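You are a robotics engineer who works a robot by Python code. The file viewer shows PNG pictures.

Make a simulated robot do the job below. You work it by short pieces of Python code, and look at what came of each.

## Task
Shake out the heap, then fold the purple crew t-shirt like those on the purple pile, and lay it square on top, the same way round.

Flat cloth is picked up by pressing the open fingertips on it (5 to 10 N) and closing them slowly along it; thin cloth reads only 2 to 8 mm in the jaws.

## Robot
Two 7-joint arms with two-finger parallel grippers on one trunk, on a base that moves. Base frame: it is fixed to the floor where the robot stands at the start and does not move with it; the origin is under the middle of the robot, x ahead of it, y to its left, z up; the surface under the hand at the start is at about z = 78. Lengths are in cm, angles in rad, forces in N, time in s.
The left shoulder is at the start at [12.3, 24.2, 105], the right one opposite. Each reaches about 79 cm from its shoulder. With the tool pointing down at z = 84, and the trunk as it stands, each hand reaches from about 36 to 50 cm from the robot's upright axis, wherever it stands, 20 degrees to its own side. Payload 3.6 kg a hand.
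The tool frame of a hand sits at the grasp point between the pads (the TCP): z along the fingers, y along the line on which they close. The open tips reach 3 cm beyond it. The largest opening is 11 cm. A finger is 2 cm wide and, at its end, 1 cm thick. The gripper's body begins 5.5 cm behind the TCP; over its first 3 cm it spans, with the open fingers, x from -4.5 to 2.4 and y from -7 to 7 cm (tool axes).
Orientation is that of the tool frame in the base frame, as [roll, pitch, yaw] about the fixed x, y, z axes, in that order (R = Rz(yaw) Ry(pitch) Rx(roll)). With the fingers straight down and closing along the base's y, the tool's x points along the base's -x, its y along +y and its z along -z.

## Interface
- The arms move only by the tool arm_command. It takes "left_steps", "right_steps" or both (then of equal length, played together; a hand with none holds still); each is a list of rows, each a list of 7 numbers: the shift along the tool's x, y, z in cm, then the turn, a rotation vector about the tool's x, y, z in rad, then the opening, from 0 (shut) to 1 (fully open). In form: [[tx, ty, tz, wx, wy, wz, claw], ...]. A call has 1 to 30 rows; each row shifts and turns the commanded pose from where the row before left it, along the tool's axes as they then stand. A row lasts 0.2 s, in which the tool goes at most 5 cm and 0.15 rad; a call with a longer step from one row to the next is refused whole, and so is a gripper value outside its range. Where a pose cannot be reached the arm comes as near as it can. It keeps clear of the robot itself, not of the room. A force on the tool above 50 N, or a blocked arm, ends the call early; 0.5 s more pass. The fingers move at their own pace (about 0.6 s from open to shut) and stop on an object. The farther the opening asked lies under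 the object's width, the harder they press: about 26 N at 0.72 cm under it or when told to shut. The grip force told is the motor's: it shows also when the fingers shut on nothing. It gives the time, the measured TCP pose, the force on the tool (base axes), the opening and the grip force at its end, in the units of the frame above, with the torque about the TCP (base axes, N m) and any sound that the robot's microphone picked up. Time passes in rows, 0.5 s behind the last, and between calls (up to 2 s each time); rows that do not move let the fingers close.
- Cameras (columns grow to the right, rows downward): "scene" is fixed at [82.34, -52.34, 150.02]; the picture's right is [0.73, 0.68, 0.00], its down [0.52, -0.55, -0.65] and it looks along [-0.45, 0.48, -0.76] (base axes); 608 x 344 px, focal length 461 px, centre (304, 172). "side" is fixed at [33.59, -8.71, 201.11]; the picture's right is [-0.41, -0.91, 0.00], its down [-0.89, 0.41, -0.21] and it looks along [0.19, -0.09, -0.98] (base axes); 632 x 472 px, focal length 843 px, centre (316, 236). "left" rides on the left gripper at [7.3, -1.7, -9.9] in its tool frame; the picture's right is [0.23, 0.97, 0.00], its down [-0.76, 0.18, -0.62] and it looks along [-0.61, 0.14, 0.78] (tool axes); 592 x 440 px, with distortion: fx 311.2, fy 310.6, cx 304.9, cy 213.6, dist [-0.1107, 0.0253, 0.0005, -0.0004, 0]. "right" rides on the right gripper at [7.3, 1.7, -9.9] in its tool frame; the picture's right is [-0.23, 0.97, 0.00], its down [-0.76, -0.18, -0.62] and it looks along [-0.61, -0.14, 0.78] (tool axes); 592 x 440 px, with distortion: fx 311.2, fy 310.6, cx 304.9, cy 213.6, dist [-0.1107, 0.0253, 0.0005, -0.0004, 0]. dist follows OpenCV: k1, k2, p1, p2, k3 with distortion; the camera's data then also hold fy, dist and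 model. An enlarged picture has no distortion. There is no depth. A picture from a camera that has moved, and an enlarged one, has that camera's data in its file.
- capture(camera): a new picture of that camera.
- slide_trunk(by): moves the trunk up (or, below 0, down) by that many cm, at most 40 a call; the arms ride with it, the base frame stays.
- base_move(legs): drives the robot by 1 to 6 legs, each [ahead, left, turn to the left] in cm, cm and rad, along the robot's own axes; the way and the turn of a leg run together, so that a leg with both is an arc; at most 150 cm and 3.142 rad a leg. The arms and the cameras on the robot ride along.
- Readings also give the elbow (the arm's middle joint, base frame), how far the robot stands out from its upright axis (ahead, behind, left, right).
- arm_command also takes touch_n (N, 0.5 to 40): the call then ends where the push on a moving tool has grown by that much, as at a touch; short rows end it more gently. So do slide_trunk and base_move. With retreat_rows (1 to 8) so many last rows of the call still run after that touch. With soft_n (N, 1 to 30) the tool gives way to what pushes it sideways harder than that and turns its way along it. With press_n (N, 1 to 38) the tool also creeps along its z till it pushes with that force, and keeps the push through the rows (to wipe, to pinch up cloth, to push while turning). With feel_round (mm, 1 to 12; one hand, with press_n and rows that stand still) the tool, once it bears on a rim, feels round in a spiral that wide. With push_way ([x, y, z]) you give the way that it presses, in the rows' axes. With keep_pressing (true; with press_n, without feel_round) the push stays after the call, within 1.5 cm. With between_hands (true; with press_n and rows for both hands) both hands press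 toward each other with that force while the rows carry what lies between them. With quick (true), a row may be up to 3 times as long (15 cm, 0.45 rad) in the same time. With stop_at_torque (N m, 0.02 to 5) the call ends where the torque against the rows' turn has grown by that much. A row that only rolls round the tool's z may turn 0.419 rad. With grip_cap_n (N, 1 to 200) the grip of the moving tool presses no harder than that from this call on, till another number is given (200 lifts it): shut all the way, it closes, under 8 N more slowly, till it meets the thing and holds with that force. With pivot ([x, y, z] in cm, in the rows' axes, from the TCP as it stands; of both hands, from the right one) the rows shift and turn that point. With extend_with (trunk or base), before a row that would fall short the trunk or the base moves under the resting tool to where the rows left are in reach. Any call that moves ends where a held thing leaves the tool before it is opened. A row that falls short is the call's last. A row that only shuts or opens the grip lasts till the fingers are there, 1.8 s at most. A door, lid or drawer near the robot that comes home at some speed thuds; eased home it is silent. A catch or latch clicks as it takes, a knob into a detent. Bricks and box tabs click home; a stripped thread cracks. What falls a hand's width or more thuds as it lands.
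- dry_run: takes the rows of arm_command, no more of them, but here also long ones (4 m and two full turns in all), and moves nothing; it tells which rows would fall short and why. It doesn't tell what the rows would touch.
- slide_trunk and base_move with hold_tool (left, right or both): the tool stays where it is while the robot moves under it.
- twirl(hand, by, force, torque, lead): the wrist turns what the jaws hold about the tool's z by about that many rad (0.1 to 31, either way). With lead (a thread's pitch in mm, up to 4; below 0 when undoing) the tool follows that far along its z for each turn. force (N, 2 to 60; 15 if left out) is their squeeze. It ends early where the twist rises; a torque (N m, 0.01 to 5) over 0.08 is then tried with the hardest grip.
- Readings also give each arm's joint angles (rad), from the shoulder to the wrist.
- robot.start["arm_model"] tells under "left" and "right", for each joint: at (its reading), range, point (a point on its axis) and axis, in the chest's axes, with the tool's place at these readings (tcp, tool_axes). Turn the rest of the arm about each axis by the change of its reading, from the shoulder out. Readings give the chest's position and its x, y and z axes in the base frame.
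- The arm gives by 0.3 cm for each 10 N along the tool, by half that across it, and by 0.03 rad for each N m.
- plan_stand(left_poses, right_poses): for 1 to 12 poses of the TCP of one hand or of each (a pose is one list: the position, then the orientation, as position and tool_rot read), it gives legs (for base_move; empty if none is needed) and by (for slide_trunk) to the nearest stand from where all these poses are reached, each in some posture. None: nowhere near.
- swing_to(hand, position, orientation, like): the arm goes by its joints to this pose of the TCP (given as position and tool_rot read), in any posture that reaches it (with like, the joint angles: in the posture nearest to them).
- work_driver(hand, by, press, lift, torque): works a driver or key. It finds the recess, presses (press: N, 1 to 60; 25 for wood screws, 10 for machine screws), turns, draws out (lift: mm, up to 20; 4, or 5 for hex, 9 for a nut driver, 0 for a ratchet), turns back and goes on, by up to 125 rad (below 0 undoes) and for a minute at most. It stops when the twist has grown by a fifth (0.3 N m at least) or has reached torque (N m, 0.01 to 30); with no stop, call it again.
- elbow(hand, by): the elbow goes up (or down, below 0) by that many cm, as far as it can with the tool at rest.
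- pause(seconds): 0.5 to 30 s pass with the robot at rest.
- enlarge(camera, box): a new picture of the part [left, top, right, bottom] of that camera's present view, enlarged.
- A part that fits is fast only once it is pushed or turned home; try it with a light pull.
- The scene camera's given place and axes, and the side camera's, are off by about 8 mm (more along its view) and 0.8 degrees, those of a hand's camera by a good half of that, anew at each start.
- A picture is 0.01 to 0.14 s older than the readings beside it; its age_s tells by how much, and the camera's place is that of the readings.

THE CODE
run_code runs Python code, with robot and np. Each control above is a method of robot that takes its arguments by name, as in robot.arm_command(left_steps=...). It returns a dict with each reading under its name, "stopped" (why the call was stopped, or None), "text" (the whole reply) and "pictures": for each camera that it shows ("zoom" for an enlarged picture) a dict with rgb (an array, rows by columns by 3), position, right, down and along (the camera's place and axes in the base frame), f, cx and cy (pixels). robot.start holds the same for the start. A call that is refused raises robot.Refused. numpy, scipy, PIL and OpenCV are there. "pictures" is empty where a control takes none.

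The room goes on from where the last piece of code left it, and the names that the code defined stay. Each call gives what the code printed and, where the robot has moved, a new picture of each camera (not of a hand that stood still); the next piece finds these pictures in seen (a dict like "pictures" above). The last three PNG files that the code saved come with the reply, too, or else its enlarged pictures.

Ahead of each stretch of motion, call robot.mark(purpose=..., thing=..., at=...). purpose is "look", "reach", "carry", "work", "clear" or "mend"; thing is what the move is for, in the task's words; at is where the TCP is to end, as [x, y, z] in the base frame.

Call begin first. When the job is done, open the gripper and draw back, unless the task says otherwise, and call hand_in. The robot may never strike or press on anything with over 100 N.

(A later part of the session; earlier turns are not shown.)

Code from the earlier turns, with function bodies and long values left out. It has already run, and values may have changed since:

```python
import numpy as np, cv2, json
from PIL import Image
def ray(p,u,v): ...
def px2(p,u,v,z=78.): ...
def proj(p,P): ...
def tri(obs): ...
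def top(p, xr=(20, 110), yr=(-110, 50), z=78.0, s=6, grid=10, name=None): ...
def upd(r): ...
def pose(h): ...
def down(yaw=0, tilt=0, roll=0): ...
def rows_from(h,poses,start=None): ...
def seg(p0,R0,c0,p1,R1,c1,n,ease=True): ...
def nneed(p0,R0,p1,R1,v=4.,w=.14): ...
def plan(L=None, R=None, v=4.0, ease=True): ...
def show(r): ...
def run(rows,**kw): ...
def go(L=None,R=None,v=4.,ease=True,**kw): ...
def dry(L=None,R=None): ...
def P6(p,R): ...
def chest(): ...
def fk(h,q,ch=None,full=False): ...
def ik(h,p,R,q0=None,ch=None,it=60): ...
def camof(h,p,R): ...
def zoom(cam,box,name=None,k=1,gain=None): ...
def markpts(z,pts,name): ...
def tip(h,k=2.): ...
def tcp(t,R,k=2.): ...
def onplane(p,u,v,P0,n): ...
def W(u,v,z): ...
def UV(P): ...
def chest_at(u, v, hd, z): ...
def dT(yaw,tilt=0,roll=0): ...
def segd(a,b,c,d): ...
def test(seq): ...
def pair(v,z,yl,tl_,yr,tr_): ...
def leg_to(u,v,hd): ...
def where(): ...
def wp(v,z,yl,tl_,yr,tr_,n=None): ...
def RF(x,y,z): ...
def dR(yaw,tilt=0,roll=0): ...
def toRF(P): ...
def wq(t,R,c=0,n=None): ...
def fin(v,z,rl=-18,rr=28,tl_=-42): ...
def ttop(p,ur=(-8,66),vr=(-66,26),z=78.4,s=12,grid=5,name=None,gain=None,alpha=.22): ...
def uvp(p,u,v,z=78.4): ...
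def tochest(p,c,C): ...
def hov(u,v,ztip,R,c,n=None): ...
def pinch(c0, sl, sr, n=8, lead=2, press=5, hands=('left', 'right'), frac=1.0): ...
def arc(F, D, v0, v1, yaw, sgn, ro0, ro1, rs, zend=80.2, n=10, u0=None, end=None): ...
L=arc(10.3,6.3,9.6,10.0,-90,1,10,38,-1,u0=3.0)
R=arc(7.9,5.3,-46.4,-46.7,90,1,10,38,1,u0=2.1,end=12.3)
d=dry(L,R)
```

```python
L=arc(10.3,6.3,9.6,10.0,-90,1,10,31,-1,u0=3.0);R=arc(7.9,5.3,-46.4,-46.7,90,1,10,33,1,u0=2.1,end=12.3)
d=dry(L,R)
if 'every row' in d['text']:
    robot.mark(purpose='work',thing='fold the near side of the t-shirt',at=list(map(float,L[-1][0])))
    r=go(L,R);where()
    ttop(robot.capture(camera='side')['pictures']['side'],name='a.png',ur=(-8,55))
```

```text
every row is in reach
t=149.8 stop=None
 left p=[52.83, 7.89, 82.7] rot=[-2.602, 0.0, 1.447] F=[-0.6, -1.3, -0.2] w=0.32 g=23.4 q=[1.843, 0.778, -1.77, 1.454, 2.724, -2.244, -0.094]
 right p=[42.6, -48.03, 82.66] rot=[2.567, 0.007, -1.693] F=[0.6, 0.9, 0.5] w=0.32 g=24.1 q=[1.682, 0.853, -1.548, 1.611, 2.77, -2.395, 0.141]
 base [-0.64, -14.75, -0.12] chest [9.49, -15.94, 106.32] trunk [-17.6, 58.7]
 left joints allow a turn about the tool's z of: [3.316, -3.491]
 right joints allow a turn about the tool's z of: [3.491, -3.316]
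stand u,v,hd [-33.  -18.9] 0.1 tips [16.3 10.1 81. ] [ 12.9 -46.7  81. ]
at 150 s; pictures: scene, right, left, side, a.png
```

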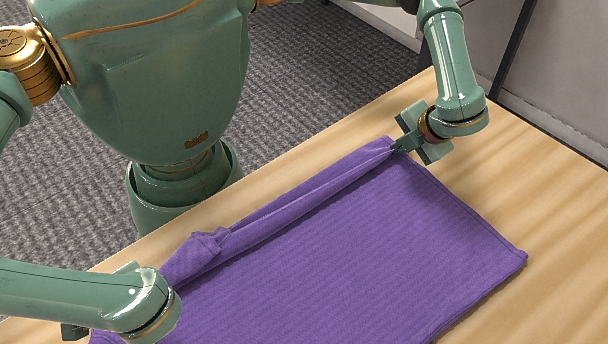

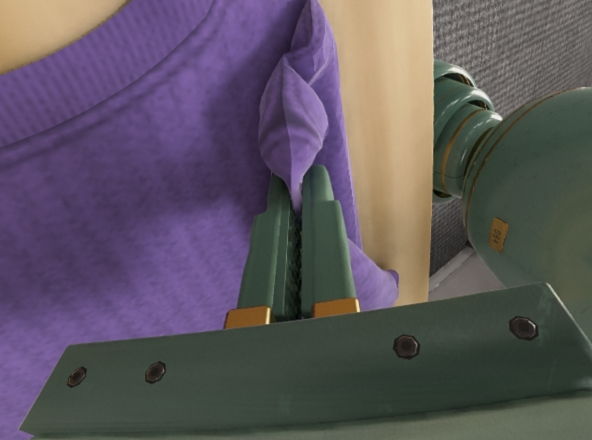

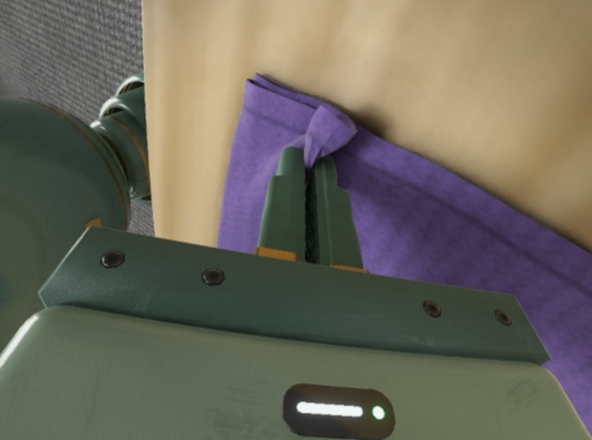

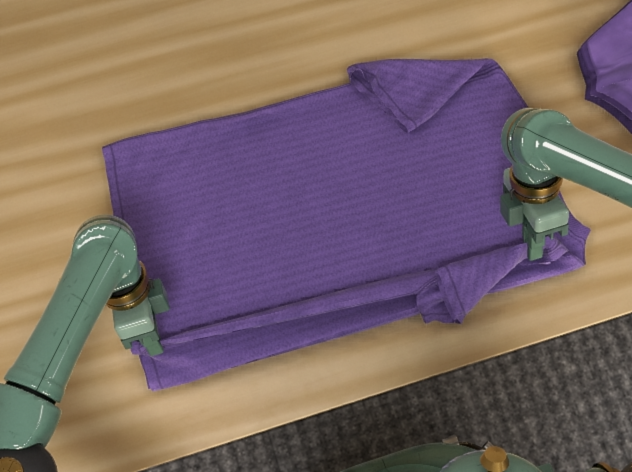

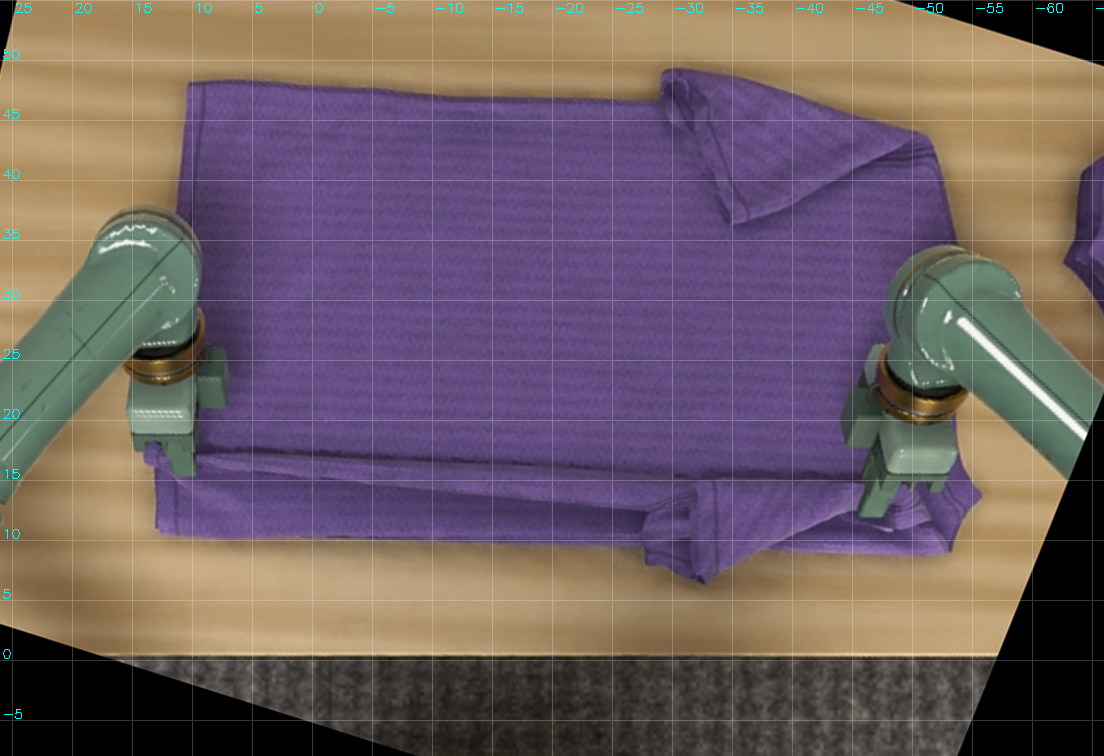

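```python
Rl=pose('left')[1];Rr=pose('right')[1]
L=[hov(15.8,9.6,80.0,Rl,0,2),hov(15.8,9.6,80.2,Rl,.22,2),hov(20,9.6,84,Rl,.22,3),hov(26,16,92,dT(-90,0,-10),.4)]
R=[hov(10.7,-46.3,80.2,Rr,0,2),hov(10.9,-46.3,80.4,Rr,.22,2),hov(15,-46.3,84.5,Rr,.22,3),hov(10,-40,90,dT(90,0,0),.5)]
d=dry(L,R)
if 'every row' in d['text']:
    robot.mark(purpose='clear',thing='near side of the t-shirt',at=list(map(float,R[-1][0])))
    r=go(L,R);where()
    ttop(robot.capture(camera='side')['pictures']['side'],name='a.png',ur=(-8,55))
```

```text
right hand would fall short: row 3 (row 3: joint 5 at its end (1 is at the shoulder); short by 1.0 cm and 0.0 rad; another posture of the arm reaches the last pose; with extend_with the robot looks for a place from which the rows are in reach)
at 150 s; pictures: scene, side
```

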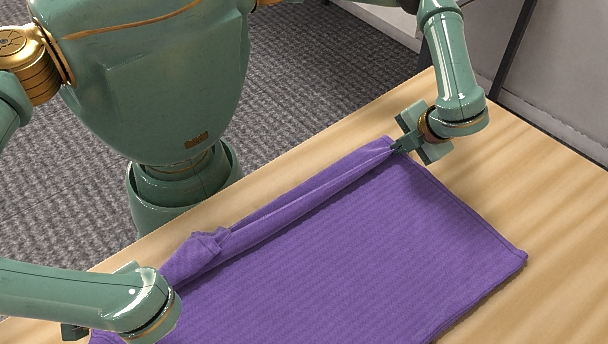

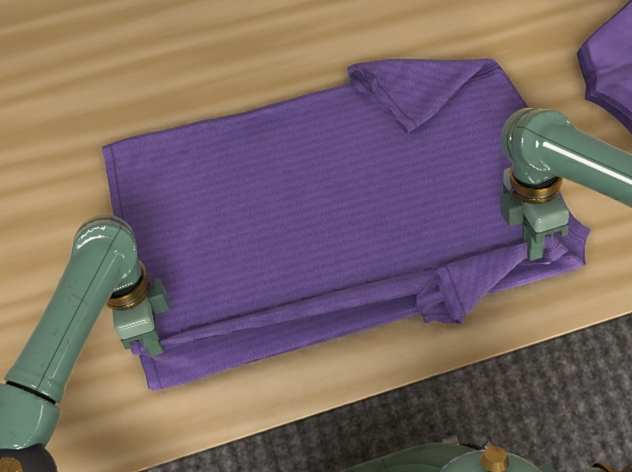

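```python
R=[hov(10.7,-46.3,80.2,Rr,0,2),hov(10.9,-46.3,80.4,Rr,.22,2),hov(14.5,-46.3,84.5,dT(90,0,20),.22,3),hov(9,-40,89,dT(90,0,0),.5)]
d=dry(R=R)
if 'every row' in d['text']:
    robot.mark(purpose='reach',thing='near sleeve of the t-shirt',at=list(map(float,R[-1][0])))
    r=go(R=R);where()
    ttop(robot.capture(camera='side')['pictures']['side'],name='a.png',ur=(-8,55))
```

```text
every row is in reach
t=152.5 stop=None
 left p=[52.81, 7.89, 82.71] rot=[-2.602, 0.0, 1.447] F=[0.0, -0.1, -0.1] w=0.32 g=23.1 q=[1.84, 0.777, -1.77, 1.452, 2.723, -2.244, -0.096]
 right p=[38.46, -40.8, 92.0] rot=[3.137, -0.005, -1.693] F=[0.2, -0.2, -0.1] w=5.45 g=0.1 q=[1.831, 0.955, -1.351, 2.276, 2.449, -2.161, 0.515]
 base [-0.64, -14.75, -0.12] chest [9.45, -15.93, 106.4] trunk [-17.6, 58.7]
 right joints allow a turn about the tool's z of: [3.142, -4.014]
stand u,v,hd [-33.  -18.9] 0.1 tips [16.3 10.1 81. ] [  9. -40.  90.]
at 152 s; pictures: scene, right, side, a.png
```

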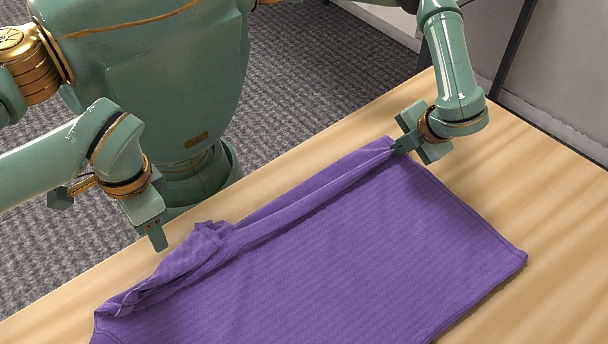

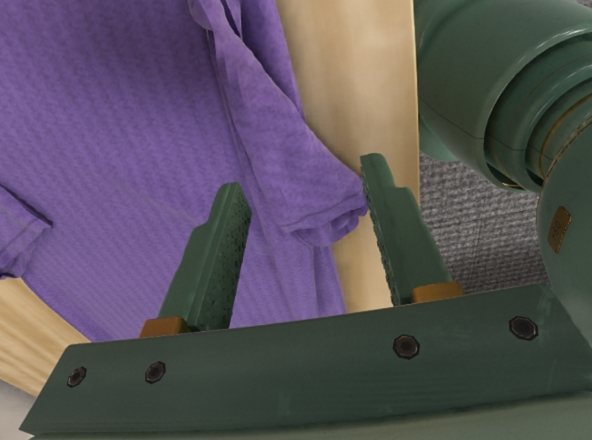

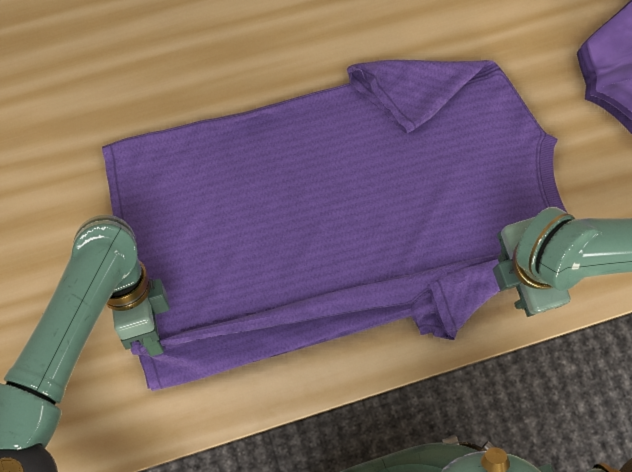

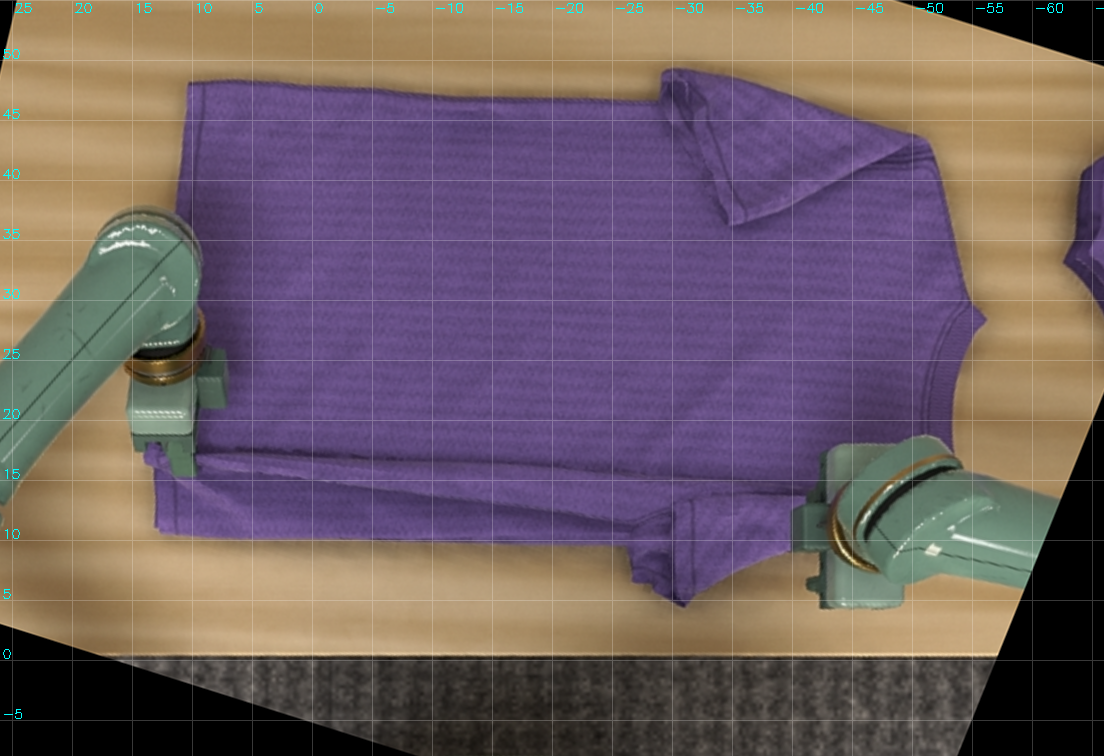

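```python
A=zoom('scene',[80,205,260,335],'a.png',2,2.5)
B=zoom('right',[180,0,400,290],'b.png',2,2.5)
Cc=zoom('side',[395,245,515,350],'c.png',1.6,2.5)
```

```text
at 152 s; pictures: a.png, b.png, c.png
```

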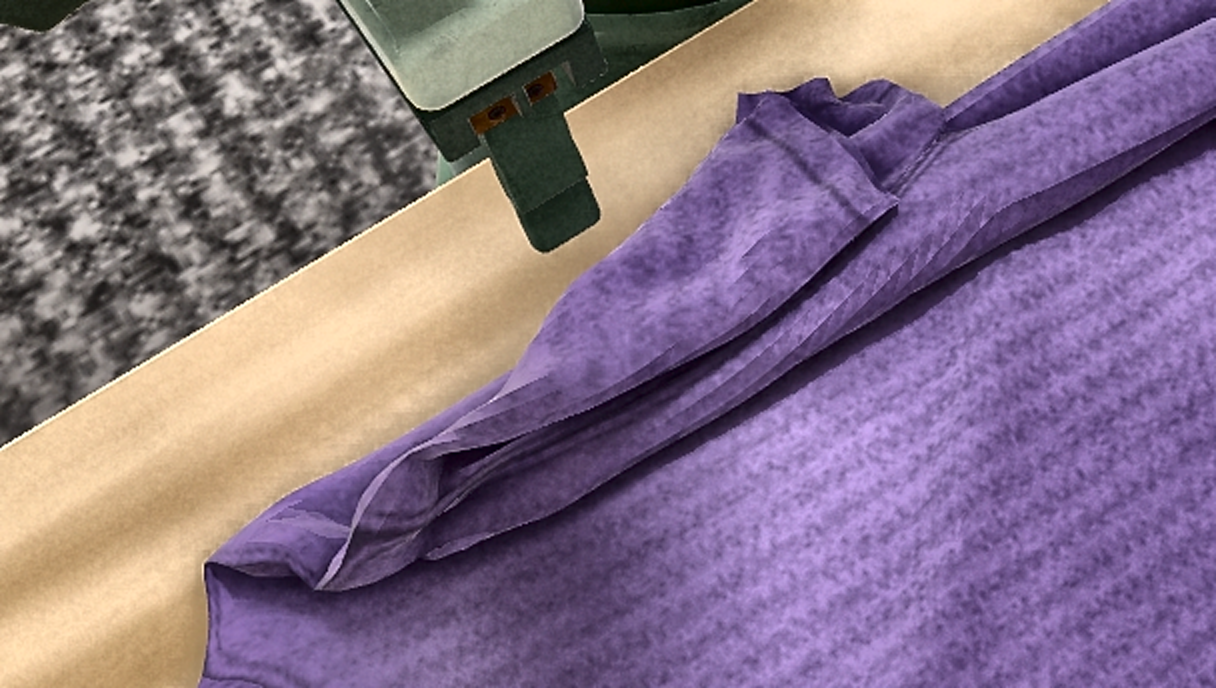

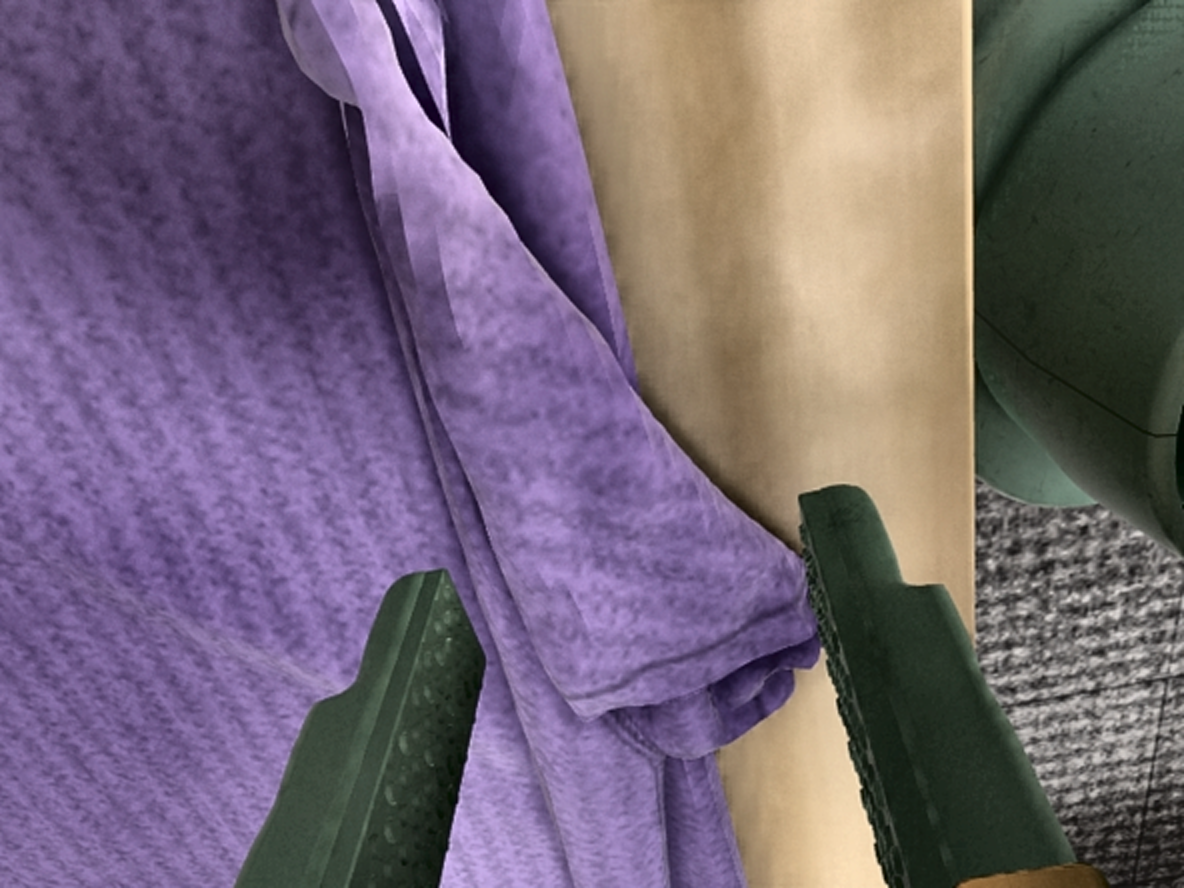

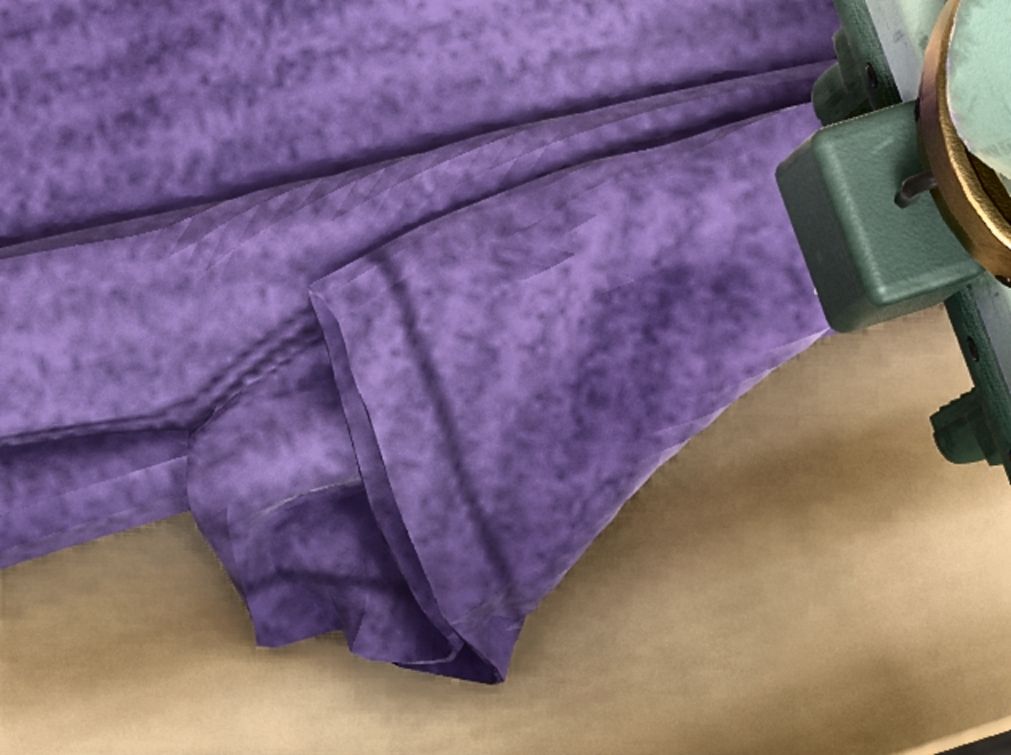

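```python
print(np.round(UV(tri([(Cc,503,682),(A,740,93)])[0]),1),np.round(UV(tri([(Cc,312,290),(A,898,203),(B,590,720)])[0]),1))
R=[hov(5.2,-30.6,84,dT(90),.46),hov(5.1,-30.6,79.3,dT(90),.46,3)]
d=dry(R=R)
if 'every row' in d['text']:
    robot.mark(purpose='reach',thing='near sleeve of the t-shirt',at=list(map(float,R[-1][0])))
    r=go(R=R)
    r=pinch(.46,+1,-1,lead=6,hands=('right',),n=7);where()
```

```text
[  4.3 -30.7  80.1] [ 12.7 -29.5  81.6]
every row is in reach
t=154.4 stop=None
 left p=[52.81, 7.92, 82.74] rot=[-2.602, 0.0, 1.447] F=[0.1, -0.3, -0.2] w=0.32 g=23.0 q=[1.843, 0.778, -1.77, 1.454, 2.724, -2.244, -0.094]
 right p=[35.84, -30.96, 82.27] rot=[3.14, 0.002, -1.691] F=[0.1, -0.1, 0.2] w=5.16 g=0.0 q=[1.609, 0.649, -1.496, 2.327, 2.054, -2.023, 0.768]
 base [-0.64, -14.75, -0.12] chest [9.47, -15.92, 106.33] trunk [-17.6, 58.7]
 right joints allow a turn about the tool's z of: [2.443, -4.189]
t=157.7 stop=None
 left p=[52.78, 7.92, 82.73] rot=[-2.602, 0.0, 1.447] F=[-0.2, 0.1, 0.0] w=0.32 g=23.4 q=[1.843, 0.778, -1.77, 1.454, 2.724, -2.244, -0.094]
 right p=[38.07, -31.25, 81.35] rot=[-3.138, 0.0, -1.691] F=[-1.3, 0.0, 4.5] w=0.41 g=26.1 q=[1.583, 0.646, -1.485, 2.244, 2.019, -2.016, 0.684]
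 base [-0.65, -14.75, -0.12] chest [9.44, -15.91, 106.34] trunk [-17.6, 58.7]
 right joints allow a turn about the tool's z of: [2.443, -4.014]
stand u,v,hd [-33.  -18.9] 0.1 tips [16.3 10.1 81. ] [  7.4 -30.6  79.4]
at 158 s; pictures: scene, right, side
```

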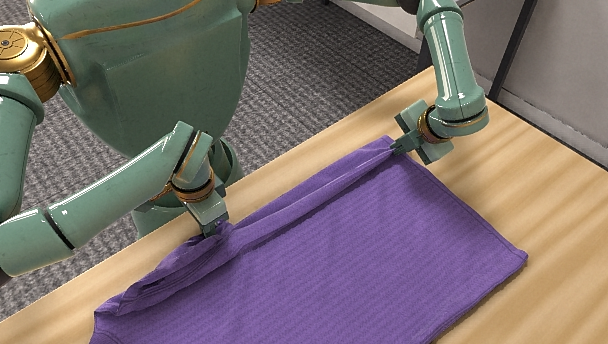

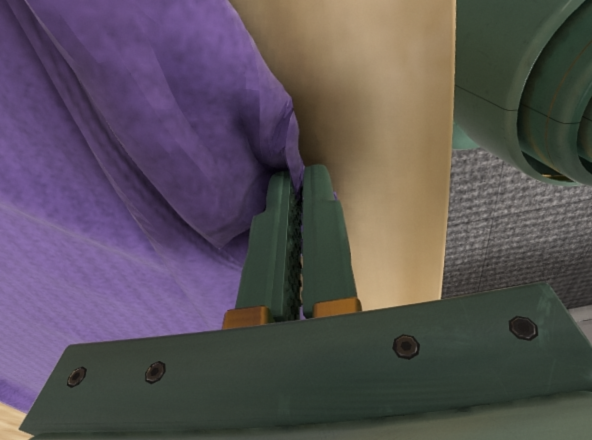

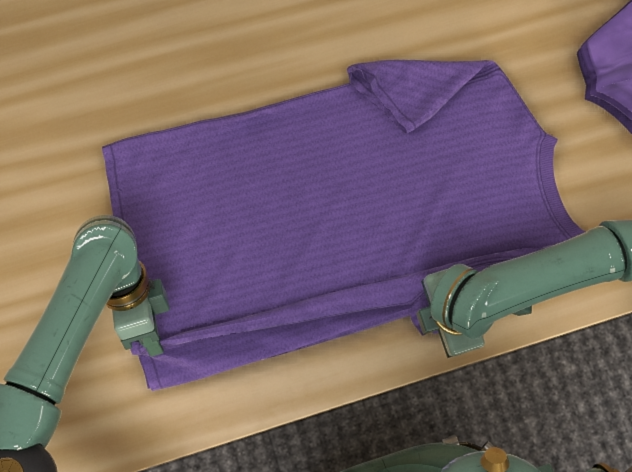

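```python
R=arc(15.3,7.6,-30.6,-31.8,90,1,0,24,1,u0=7.4,end=22.3,zend=81)
d=dry(R=R)
if 'every row' in d['text']:
    robot.mark(purpose='work',thing='fold the near sleeve in',at=list(map(float,R[-1][0])))
    r=go(R=R);where()
    ttop(robot.capture(camera='side')['pictures']['side'],name='a.png',ur=(-8,55))
```

```text
every row is in reach
t=160.2 stop=None
 left p=[52.81, 7.91, 82.74] rot=[-2.602, 0.0, 1.447] F=[0.0, -0.1, 0.1] w=0.32 g=23.0 q=[1.841, 0.778, -1.77, 1.454, 2.723, -2.244, -0.094]
 right p=[53.9, -34.35, 83.49] rot=[2.721, 0.005, -1.688] F=[0.6, -0.2, 0.6] w=0.41 g=26.1 q=[1.707, 0.339, -1.475, 1.148, 2.602, -2.334, 0.134]
 base [-0.64, -14.75, -0.12] chest [9.47, -15.91, 106.36] trunk [-17.7, 58.6]
 right joints allow a turn about the tool's z of: [3.316, -3.491]
stand u,v,hd [-33.  -18.9] 0.1 tips [16.3 10.1 81. ] [ 22.7 -31.7  81.7]
at 160 s; pictures: scene, right, side, a.png
```

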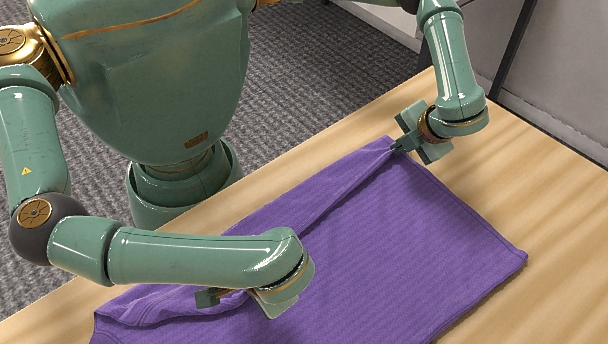

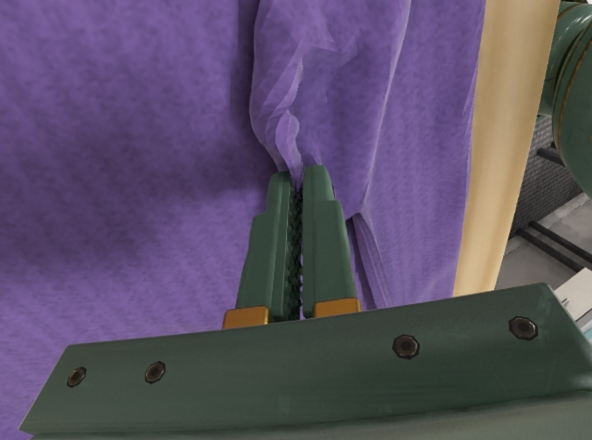

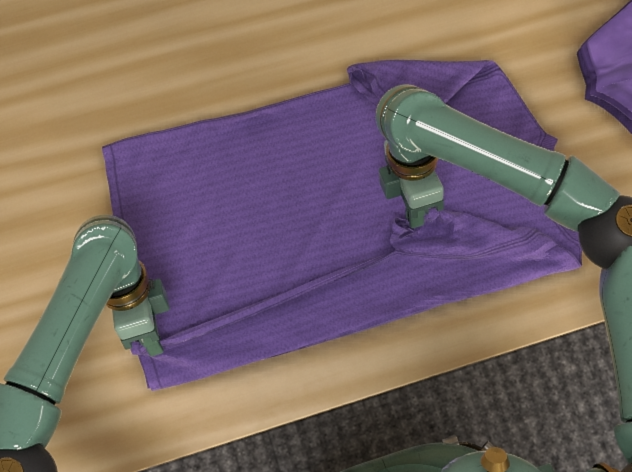

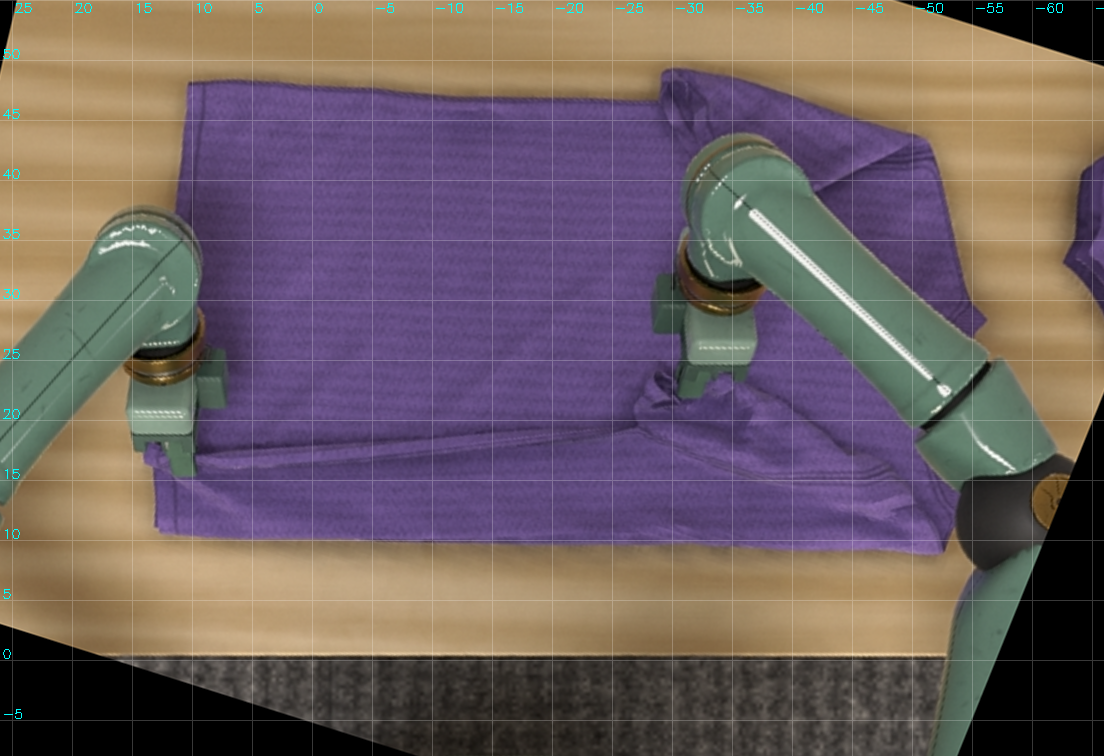

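```python
Rl=pose('left')[1];Rr=pose('right')[1]
L=[hov(16.0,9.8,80.2,Rl,.22,2),hov(20.5,9.8,84,dT(-90,0,-20),.22,3),hov(34,8,88,dT(-90),.42)]
R=[hov(22.5,-31.8,80.7,Rr,.22,2),hov(26.5,-32.5,85,dT(90,0,15),.22,3),hov(34,-42,88,dT(90),.42)]
d=dry(L,R)
if 'every row' in d['text']:
    robot.mark(purpose='reach',thing='far side of the t-shirt',at=list(map(float,W(48,8,88))))
    r=go(L,R);where()
    r=upd(robot.base_move(legs=[leg_to(-22,-17.5,0)]));show(r);where()
    ttop(robot.capture(camera='side')['pictures']['side'],name='a.png',ur=(-8,55))
```

```text
every row is in reach
t=162.8 stop=None
 left p=[69.14, 3.85, 90.97] rot=[-3.14, 0.003, 1.454] F=[-0.3, 0.1, -0.2] w=4.62 g=0.1 q=[1.892, 0.534, -1.491, 1.018, 2.244, -2.059, -0.391]
 right p=[63.08, -45.88, 90.98] rot=[3.138, -0.003, -1.691] F=[0.0, -0.1, 0.3] w=4.59 g=0.0 q=[1.78, 0.456, -1.251, 1.03, 2.161, -2.236, -0.229]
 base [-0.65, -14.75, -0.12] chest [9.46, -15.92, 106.36] trunk [-17.7, 58.6]
 left joints allow a turn about the tool's z of: [2.967, -3.84]
 right joints allow a turn about the tool's z of: [3.665, -2.967]
stand u,v,hd [-33.  -18.9] 0.1 tips [34.  8. 89.] [ 34.  -42.1  89. ]
t=165.7 stop=None
 left p=[80.26, 3.7, 90.97] rot=[-3.14, 0.003, 1.452] F=[0.2, 0.2, -0.4] w=4.62 g=0.1 q=[1.892, 0.534, -1.491, 1.019, 2.244, -2.059, -0.389]
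 right p=[74.05, -46.01, 91.01] rot=[3.138, -0.005, -1.695] F=[0.4, 0.2, 0.0] w=4.59 g=0.2 q=[1.782, 0.456, -1.253, 1.03, 2.161, -2.236, -0.229]
 base [10.54, -14.84, -0.13] chest [20.53, -15.91, 106.37] trunk [-17.7, 58.6]
stand u,v,hd [-21.9 -17.6] -0.5 tips [45.1  9.2 89. ] [ 44.9 -40.9  89. ]
at 166 s; pictures: scene, right, left, side, a.png
```

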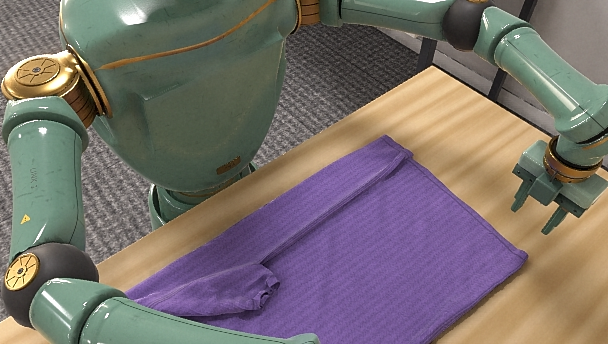

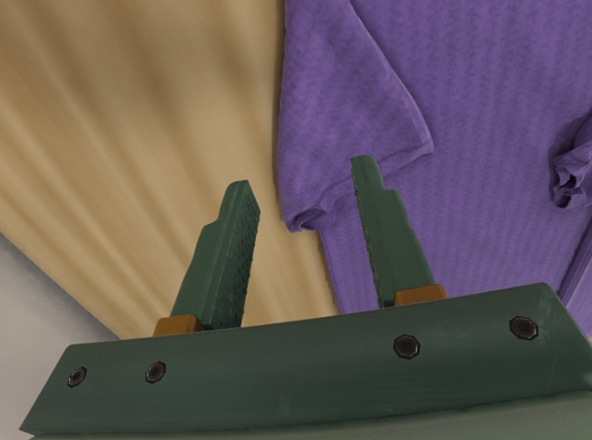

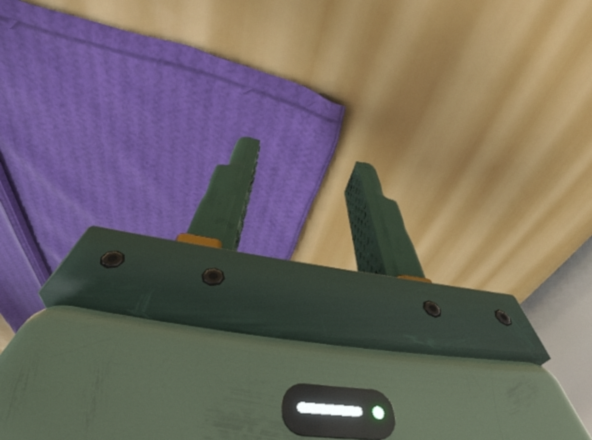

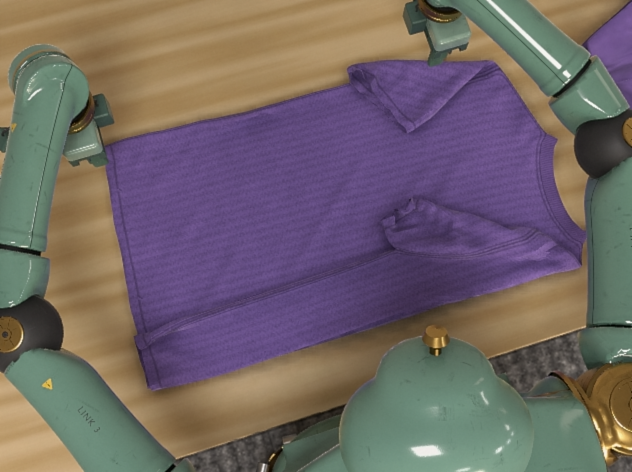

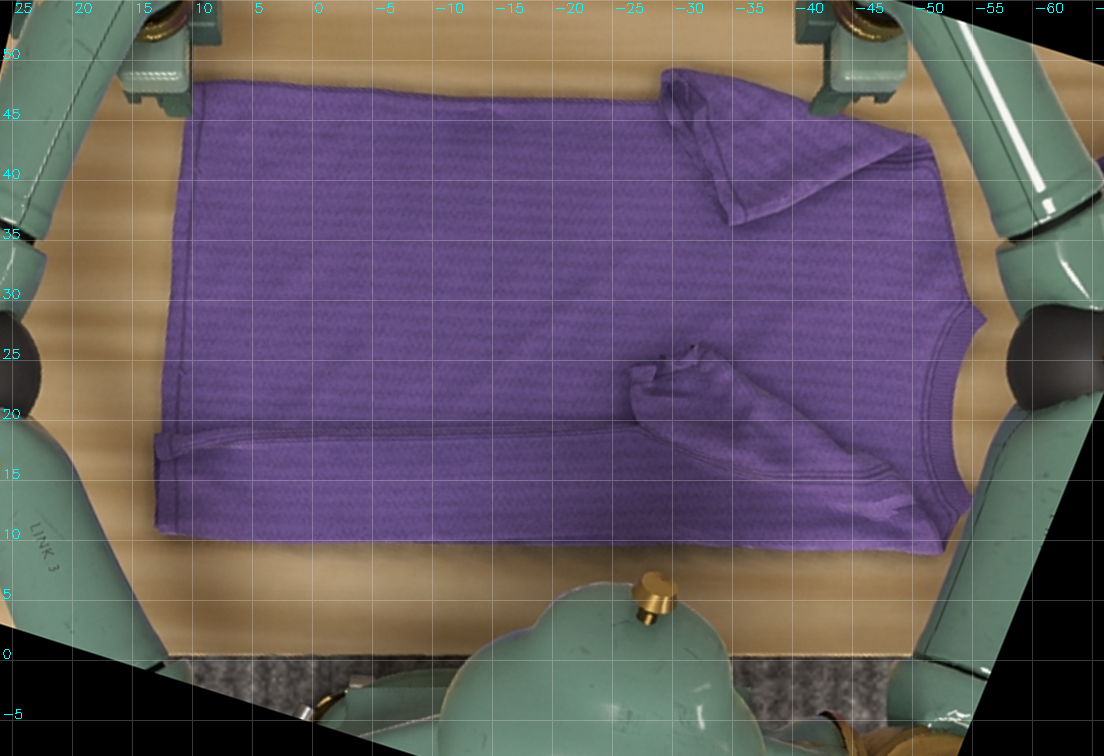

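```python
a=ttop(seen['left'],ur=(36,56),vr=(-4,16),z=78.6,s=30,grid=2)
b=ttop(seen['right'],ur=(36,56),vr=(-48,-28),z=79.2,s=30,grid=2)
Image.fromarray(np.hstack([a,b])).save('a.png')
L=[hov(48.1,7.5,79.0,dT(-90),.42)];R=[hov(46.2,-42.5,79.3,dT(90),.42)]
d=dry(L,R)
```

```text
every row is in reach
at 166 s; pictures: scene, side, a.png
```

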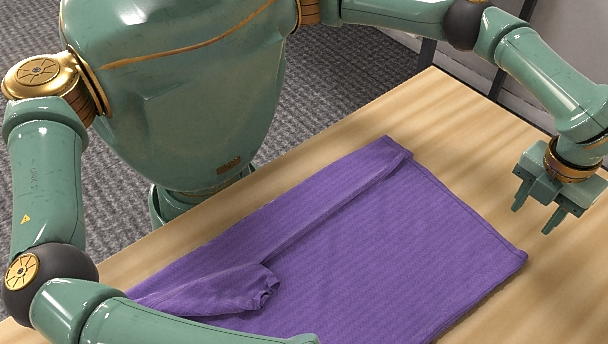

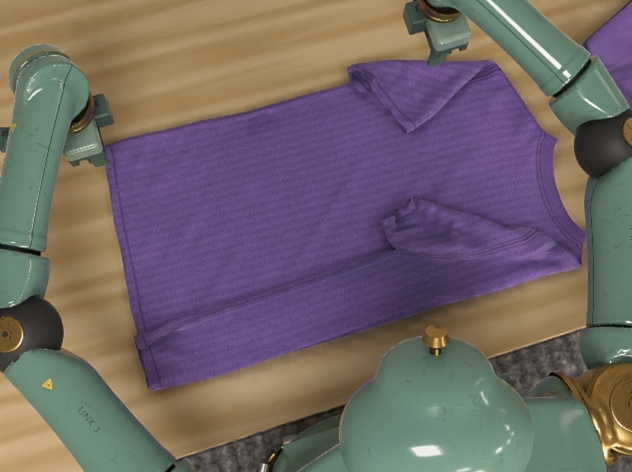

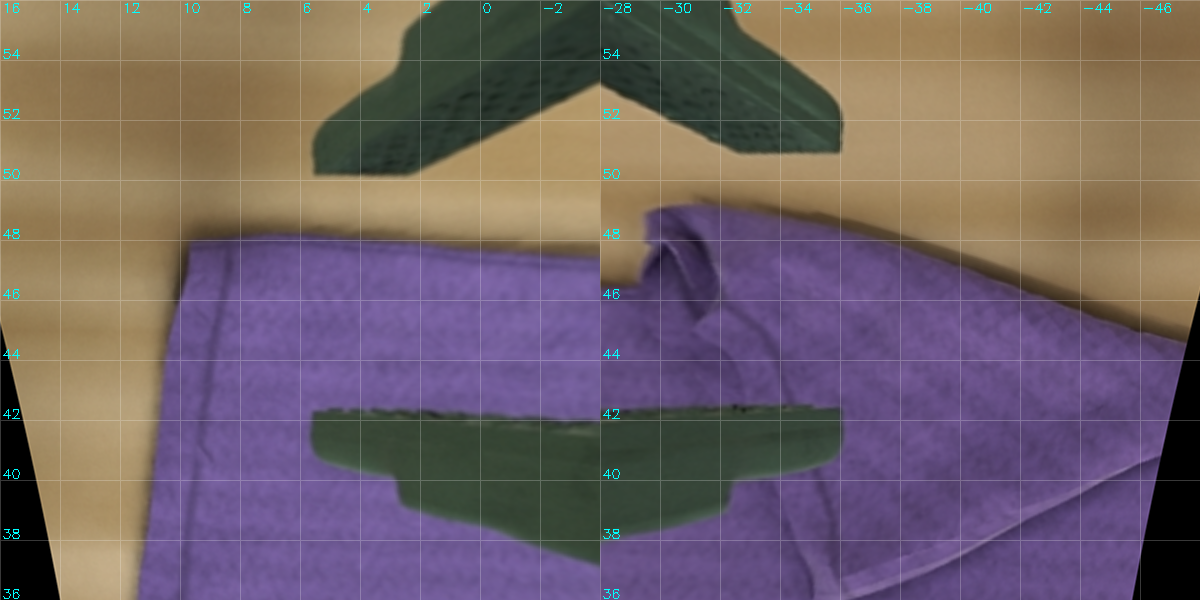

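```python
L=[hov(48.1,7.2,82.5,dT(-90),.42,3),hov(48.1,7.2,78.8,dT(-90),.42,3)];R=[hov(46.2,-42,82.5,dT(90),.42,3),hov(46.2,-42,79.0,dT(90),.42,3)]
robot.mark(purpose='reach',thing='far side of the t-shirt',at=list(map(float,L[-1][0])))
r=go(L,R)
if not r['stopped']:
    r=pinch(.42,-1,+1,lead=6,n=7);where()
```

```text
t=167.4 stop=None
 left p=[82.98, 1.34, 81.82] rot=[-3.14, 0.003, 1.452] F=[0.0, 0.1, -0.2] w=4.62 g=0.1 q=[1.73, 0.353, -1.454, 0.717, 2.032, -1.857, -0.618]
 right p=[75.2, -47.28, 81.95] rot=[3.14, 0.0, -1.693] F=[-0.1, 0.0, 0.2] w=4.59 g=0.1 q=[1.616, 0.421, -1.206, 0.92, 1.909, -2.018, -0.452]
 base [10.54, -14.84, -0.13] chest [20.54, -15.93, 106.36] trunk [-17.7, 58.6]
 left joints allow a turn about the tool's z of: [2.443, -3.84]
 right joints allow a turn about the tool's z of: [3.665, -2.618]
t=170.6 stop=None
 left p=[80.98, 1.51, 81.03] rot=[3.14, 0.002, 1.45] F=[1.3, -0.2, 4.9] w=0.24 g=24.7 q=[1.703, 0.45, -1.463, 0.927, 2.021, -1.845, -0.515]
 right p=[73.15, -47.0, 81.15] rot=[-3.14, 0.002, -1.691] F=[1.8, 0.2, 5.4] w=0.3 g=25.9 q=[1.576, 0.499, -1.215, 1.086, 1.923, -2.016, -0.37]
 base [10.54, -14.84, -0.13] chest [20.48, -15.92, 106.37] trunk [-17.7, 58.6]
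 left joints allow a turn about the tool's z of: [2.443, -3.665]
 right joints allow a turn about the tool's z of: [3.491, -2.618]
stand u,v,hd [-21.9 -17.6] -0.5 tips [46.1  7.1 79. ] [ 44.2 -42.   79.2]
at 171 s; pictures: scene, right, left, side
```

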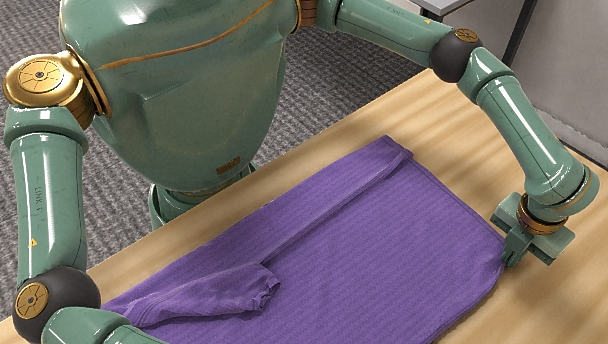

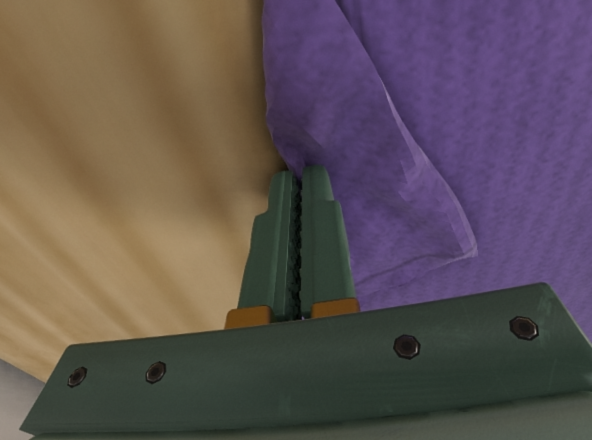

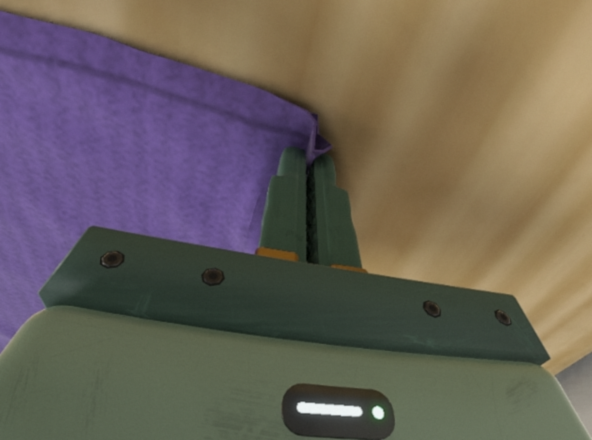

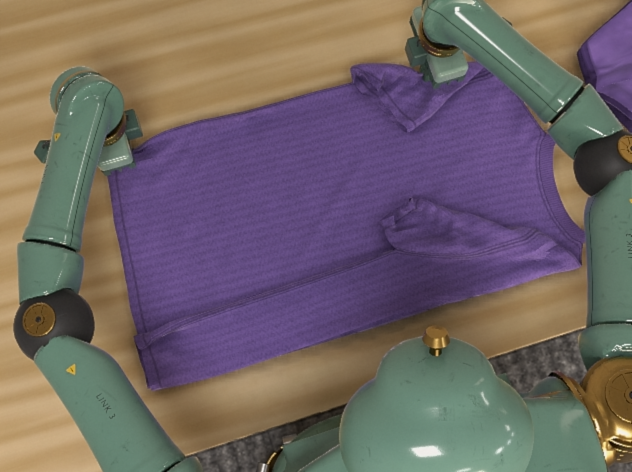

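```python
L=arc(38.2,7.7,7.2,8.2,-90,-1,0,36,1,u0=46.1,end=31.3,n=12);R=arc(37.1,7.0,-42,-42.3,90,-1,0,36,-1,u0=44.2,end=31.8,n=12,zend=80.8)
d=dry(L,R)
if 'every row' in d['text']:
    robot.mark(purpose='work',thing='fold the far side of the t-shirt',at=list(map(float,L[-1][0])))
    r=go(L,R);where()
    ttop(robot.capture(camera='side')['pictures']['side'],name='a.png',ur=(-8,55))
```

```text
every row is in reach
t=173.5 stop=None
 left p=[64.6, 4.57, 82.45] rot=[2.517, -0.004, 1.444] F=[0.0, -0.3, -0.5] w=0.24 g=24.3 q=[1.513, 1.138, -1.496, 2.32, 1.155, -1.531, 0.168]
 right p=[59.05, -45.66, 83.08] rot=[-2.517, 0.003, -1.69] F=[-0.2, 0.2, 0.0] w=0.27 g=26.6 q=[1.279, 1.077, -1.201, 2.307, 1.206, -1.669, 0.134]
 base [10.54, -14.84, -0.13] chest [20.51, -15.95, 106.36] trunk [-17.7, 58.6]
 left joints allow a turn about the tool's z of: [3.316, -2.967]
 right joints allow a turn about the tool's z of: [2.967, -3.142]
stand u,v,hd [-21.9 -17.6] -0.5 tips [30.6  8.2 80.8] [ 31.2 -42.3  81.5]
at 174 s; pictures: scene, right, left, side, a.png
```

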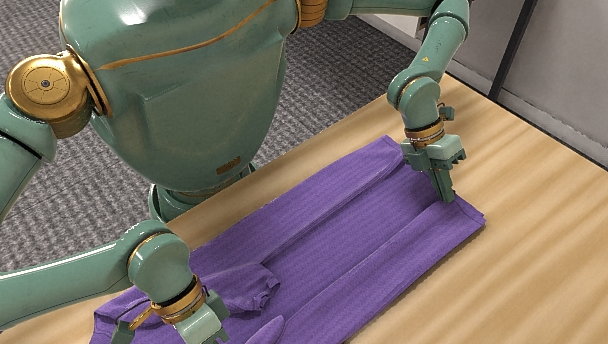

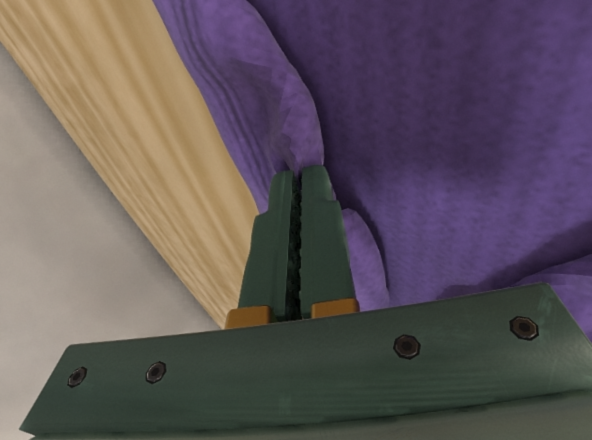

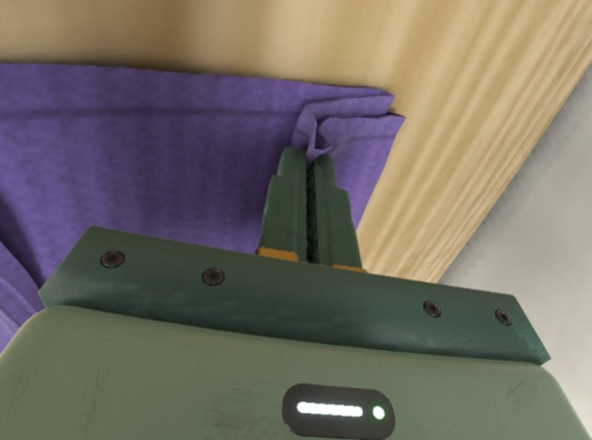

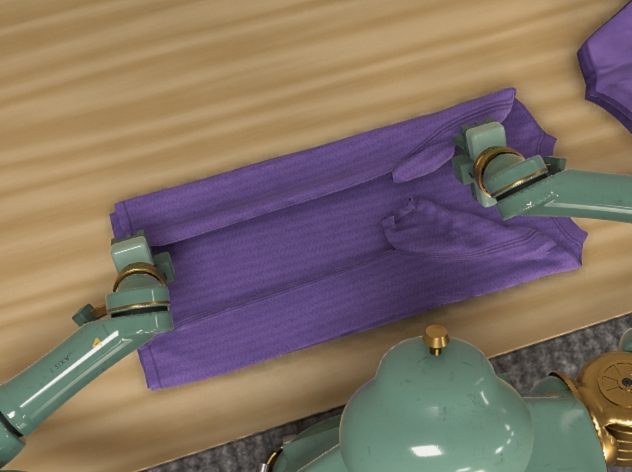

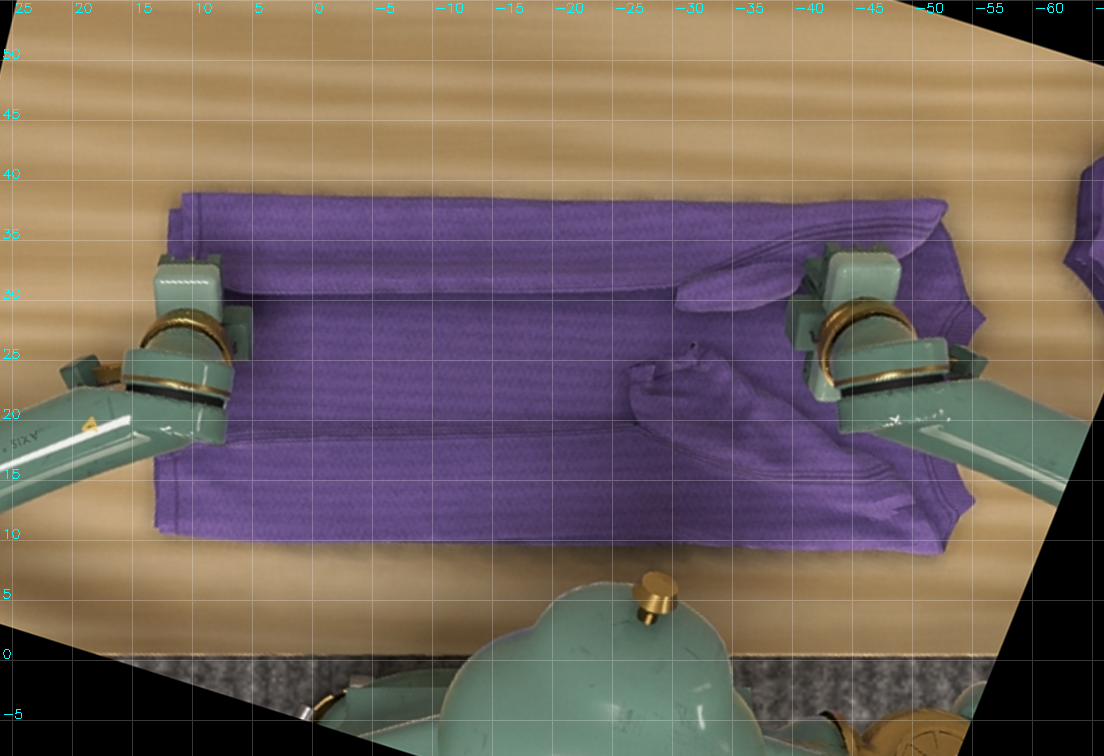

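```python
Rl=pose('left')[1];Rr=pose('right')[1]
L=[hov(30.2,8.3,80.0,Rl,0,4)];R=[hov(28.8,-42.6,80.6,Rr,0,4)]
d=dry(L,R)
if 'every row' in d['text']:
    r=go(L,R);where()
    ttop(robot.capture(camera='side')['pictures']['side'],name='a.png',ur=(0,48),z=78.9)
```

```text
every row is in reach
t=176.0 stop=None
 left p=[63.73, 4.86, 82.34] rot=[2.518, 0.0, 1.447] F=[0.0, -0.2, -0.4] w=0.24 g=24.6 q=[1.504, 1.157, -1.499, 2.351, 1.147, -1.538, 0.187]
 right p=[56.09, -45.53, 82.96] rot=[-2.517, 0.003, -1.69] F=[0.5, 0.5, -0.3] w=0.27 g=26.0 q=[1.248, 1.134, -1.208, 2.412, 1.187, -1.689, 0.195]
 base [10.54, -14.84, -0.13] chest [20.52, -15.93, 106.36] trunk [-17.7, 58.6]
 left joints allow a turn about the tool's z of: [3.316, -2.793]
 right joints allow a turn about the tool's z of: [3.84, -3.316]
stand u,v,hd [-21.9 -17.6] -0.5 tips [29.7  8.4 80.7] [ 28.2 -42.6  81.3]
at 177 s; pictures: scene, right, left, side, a.png
```

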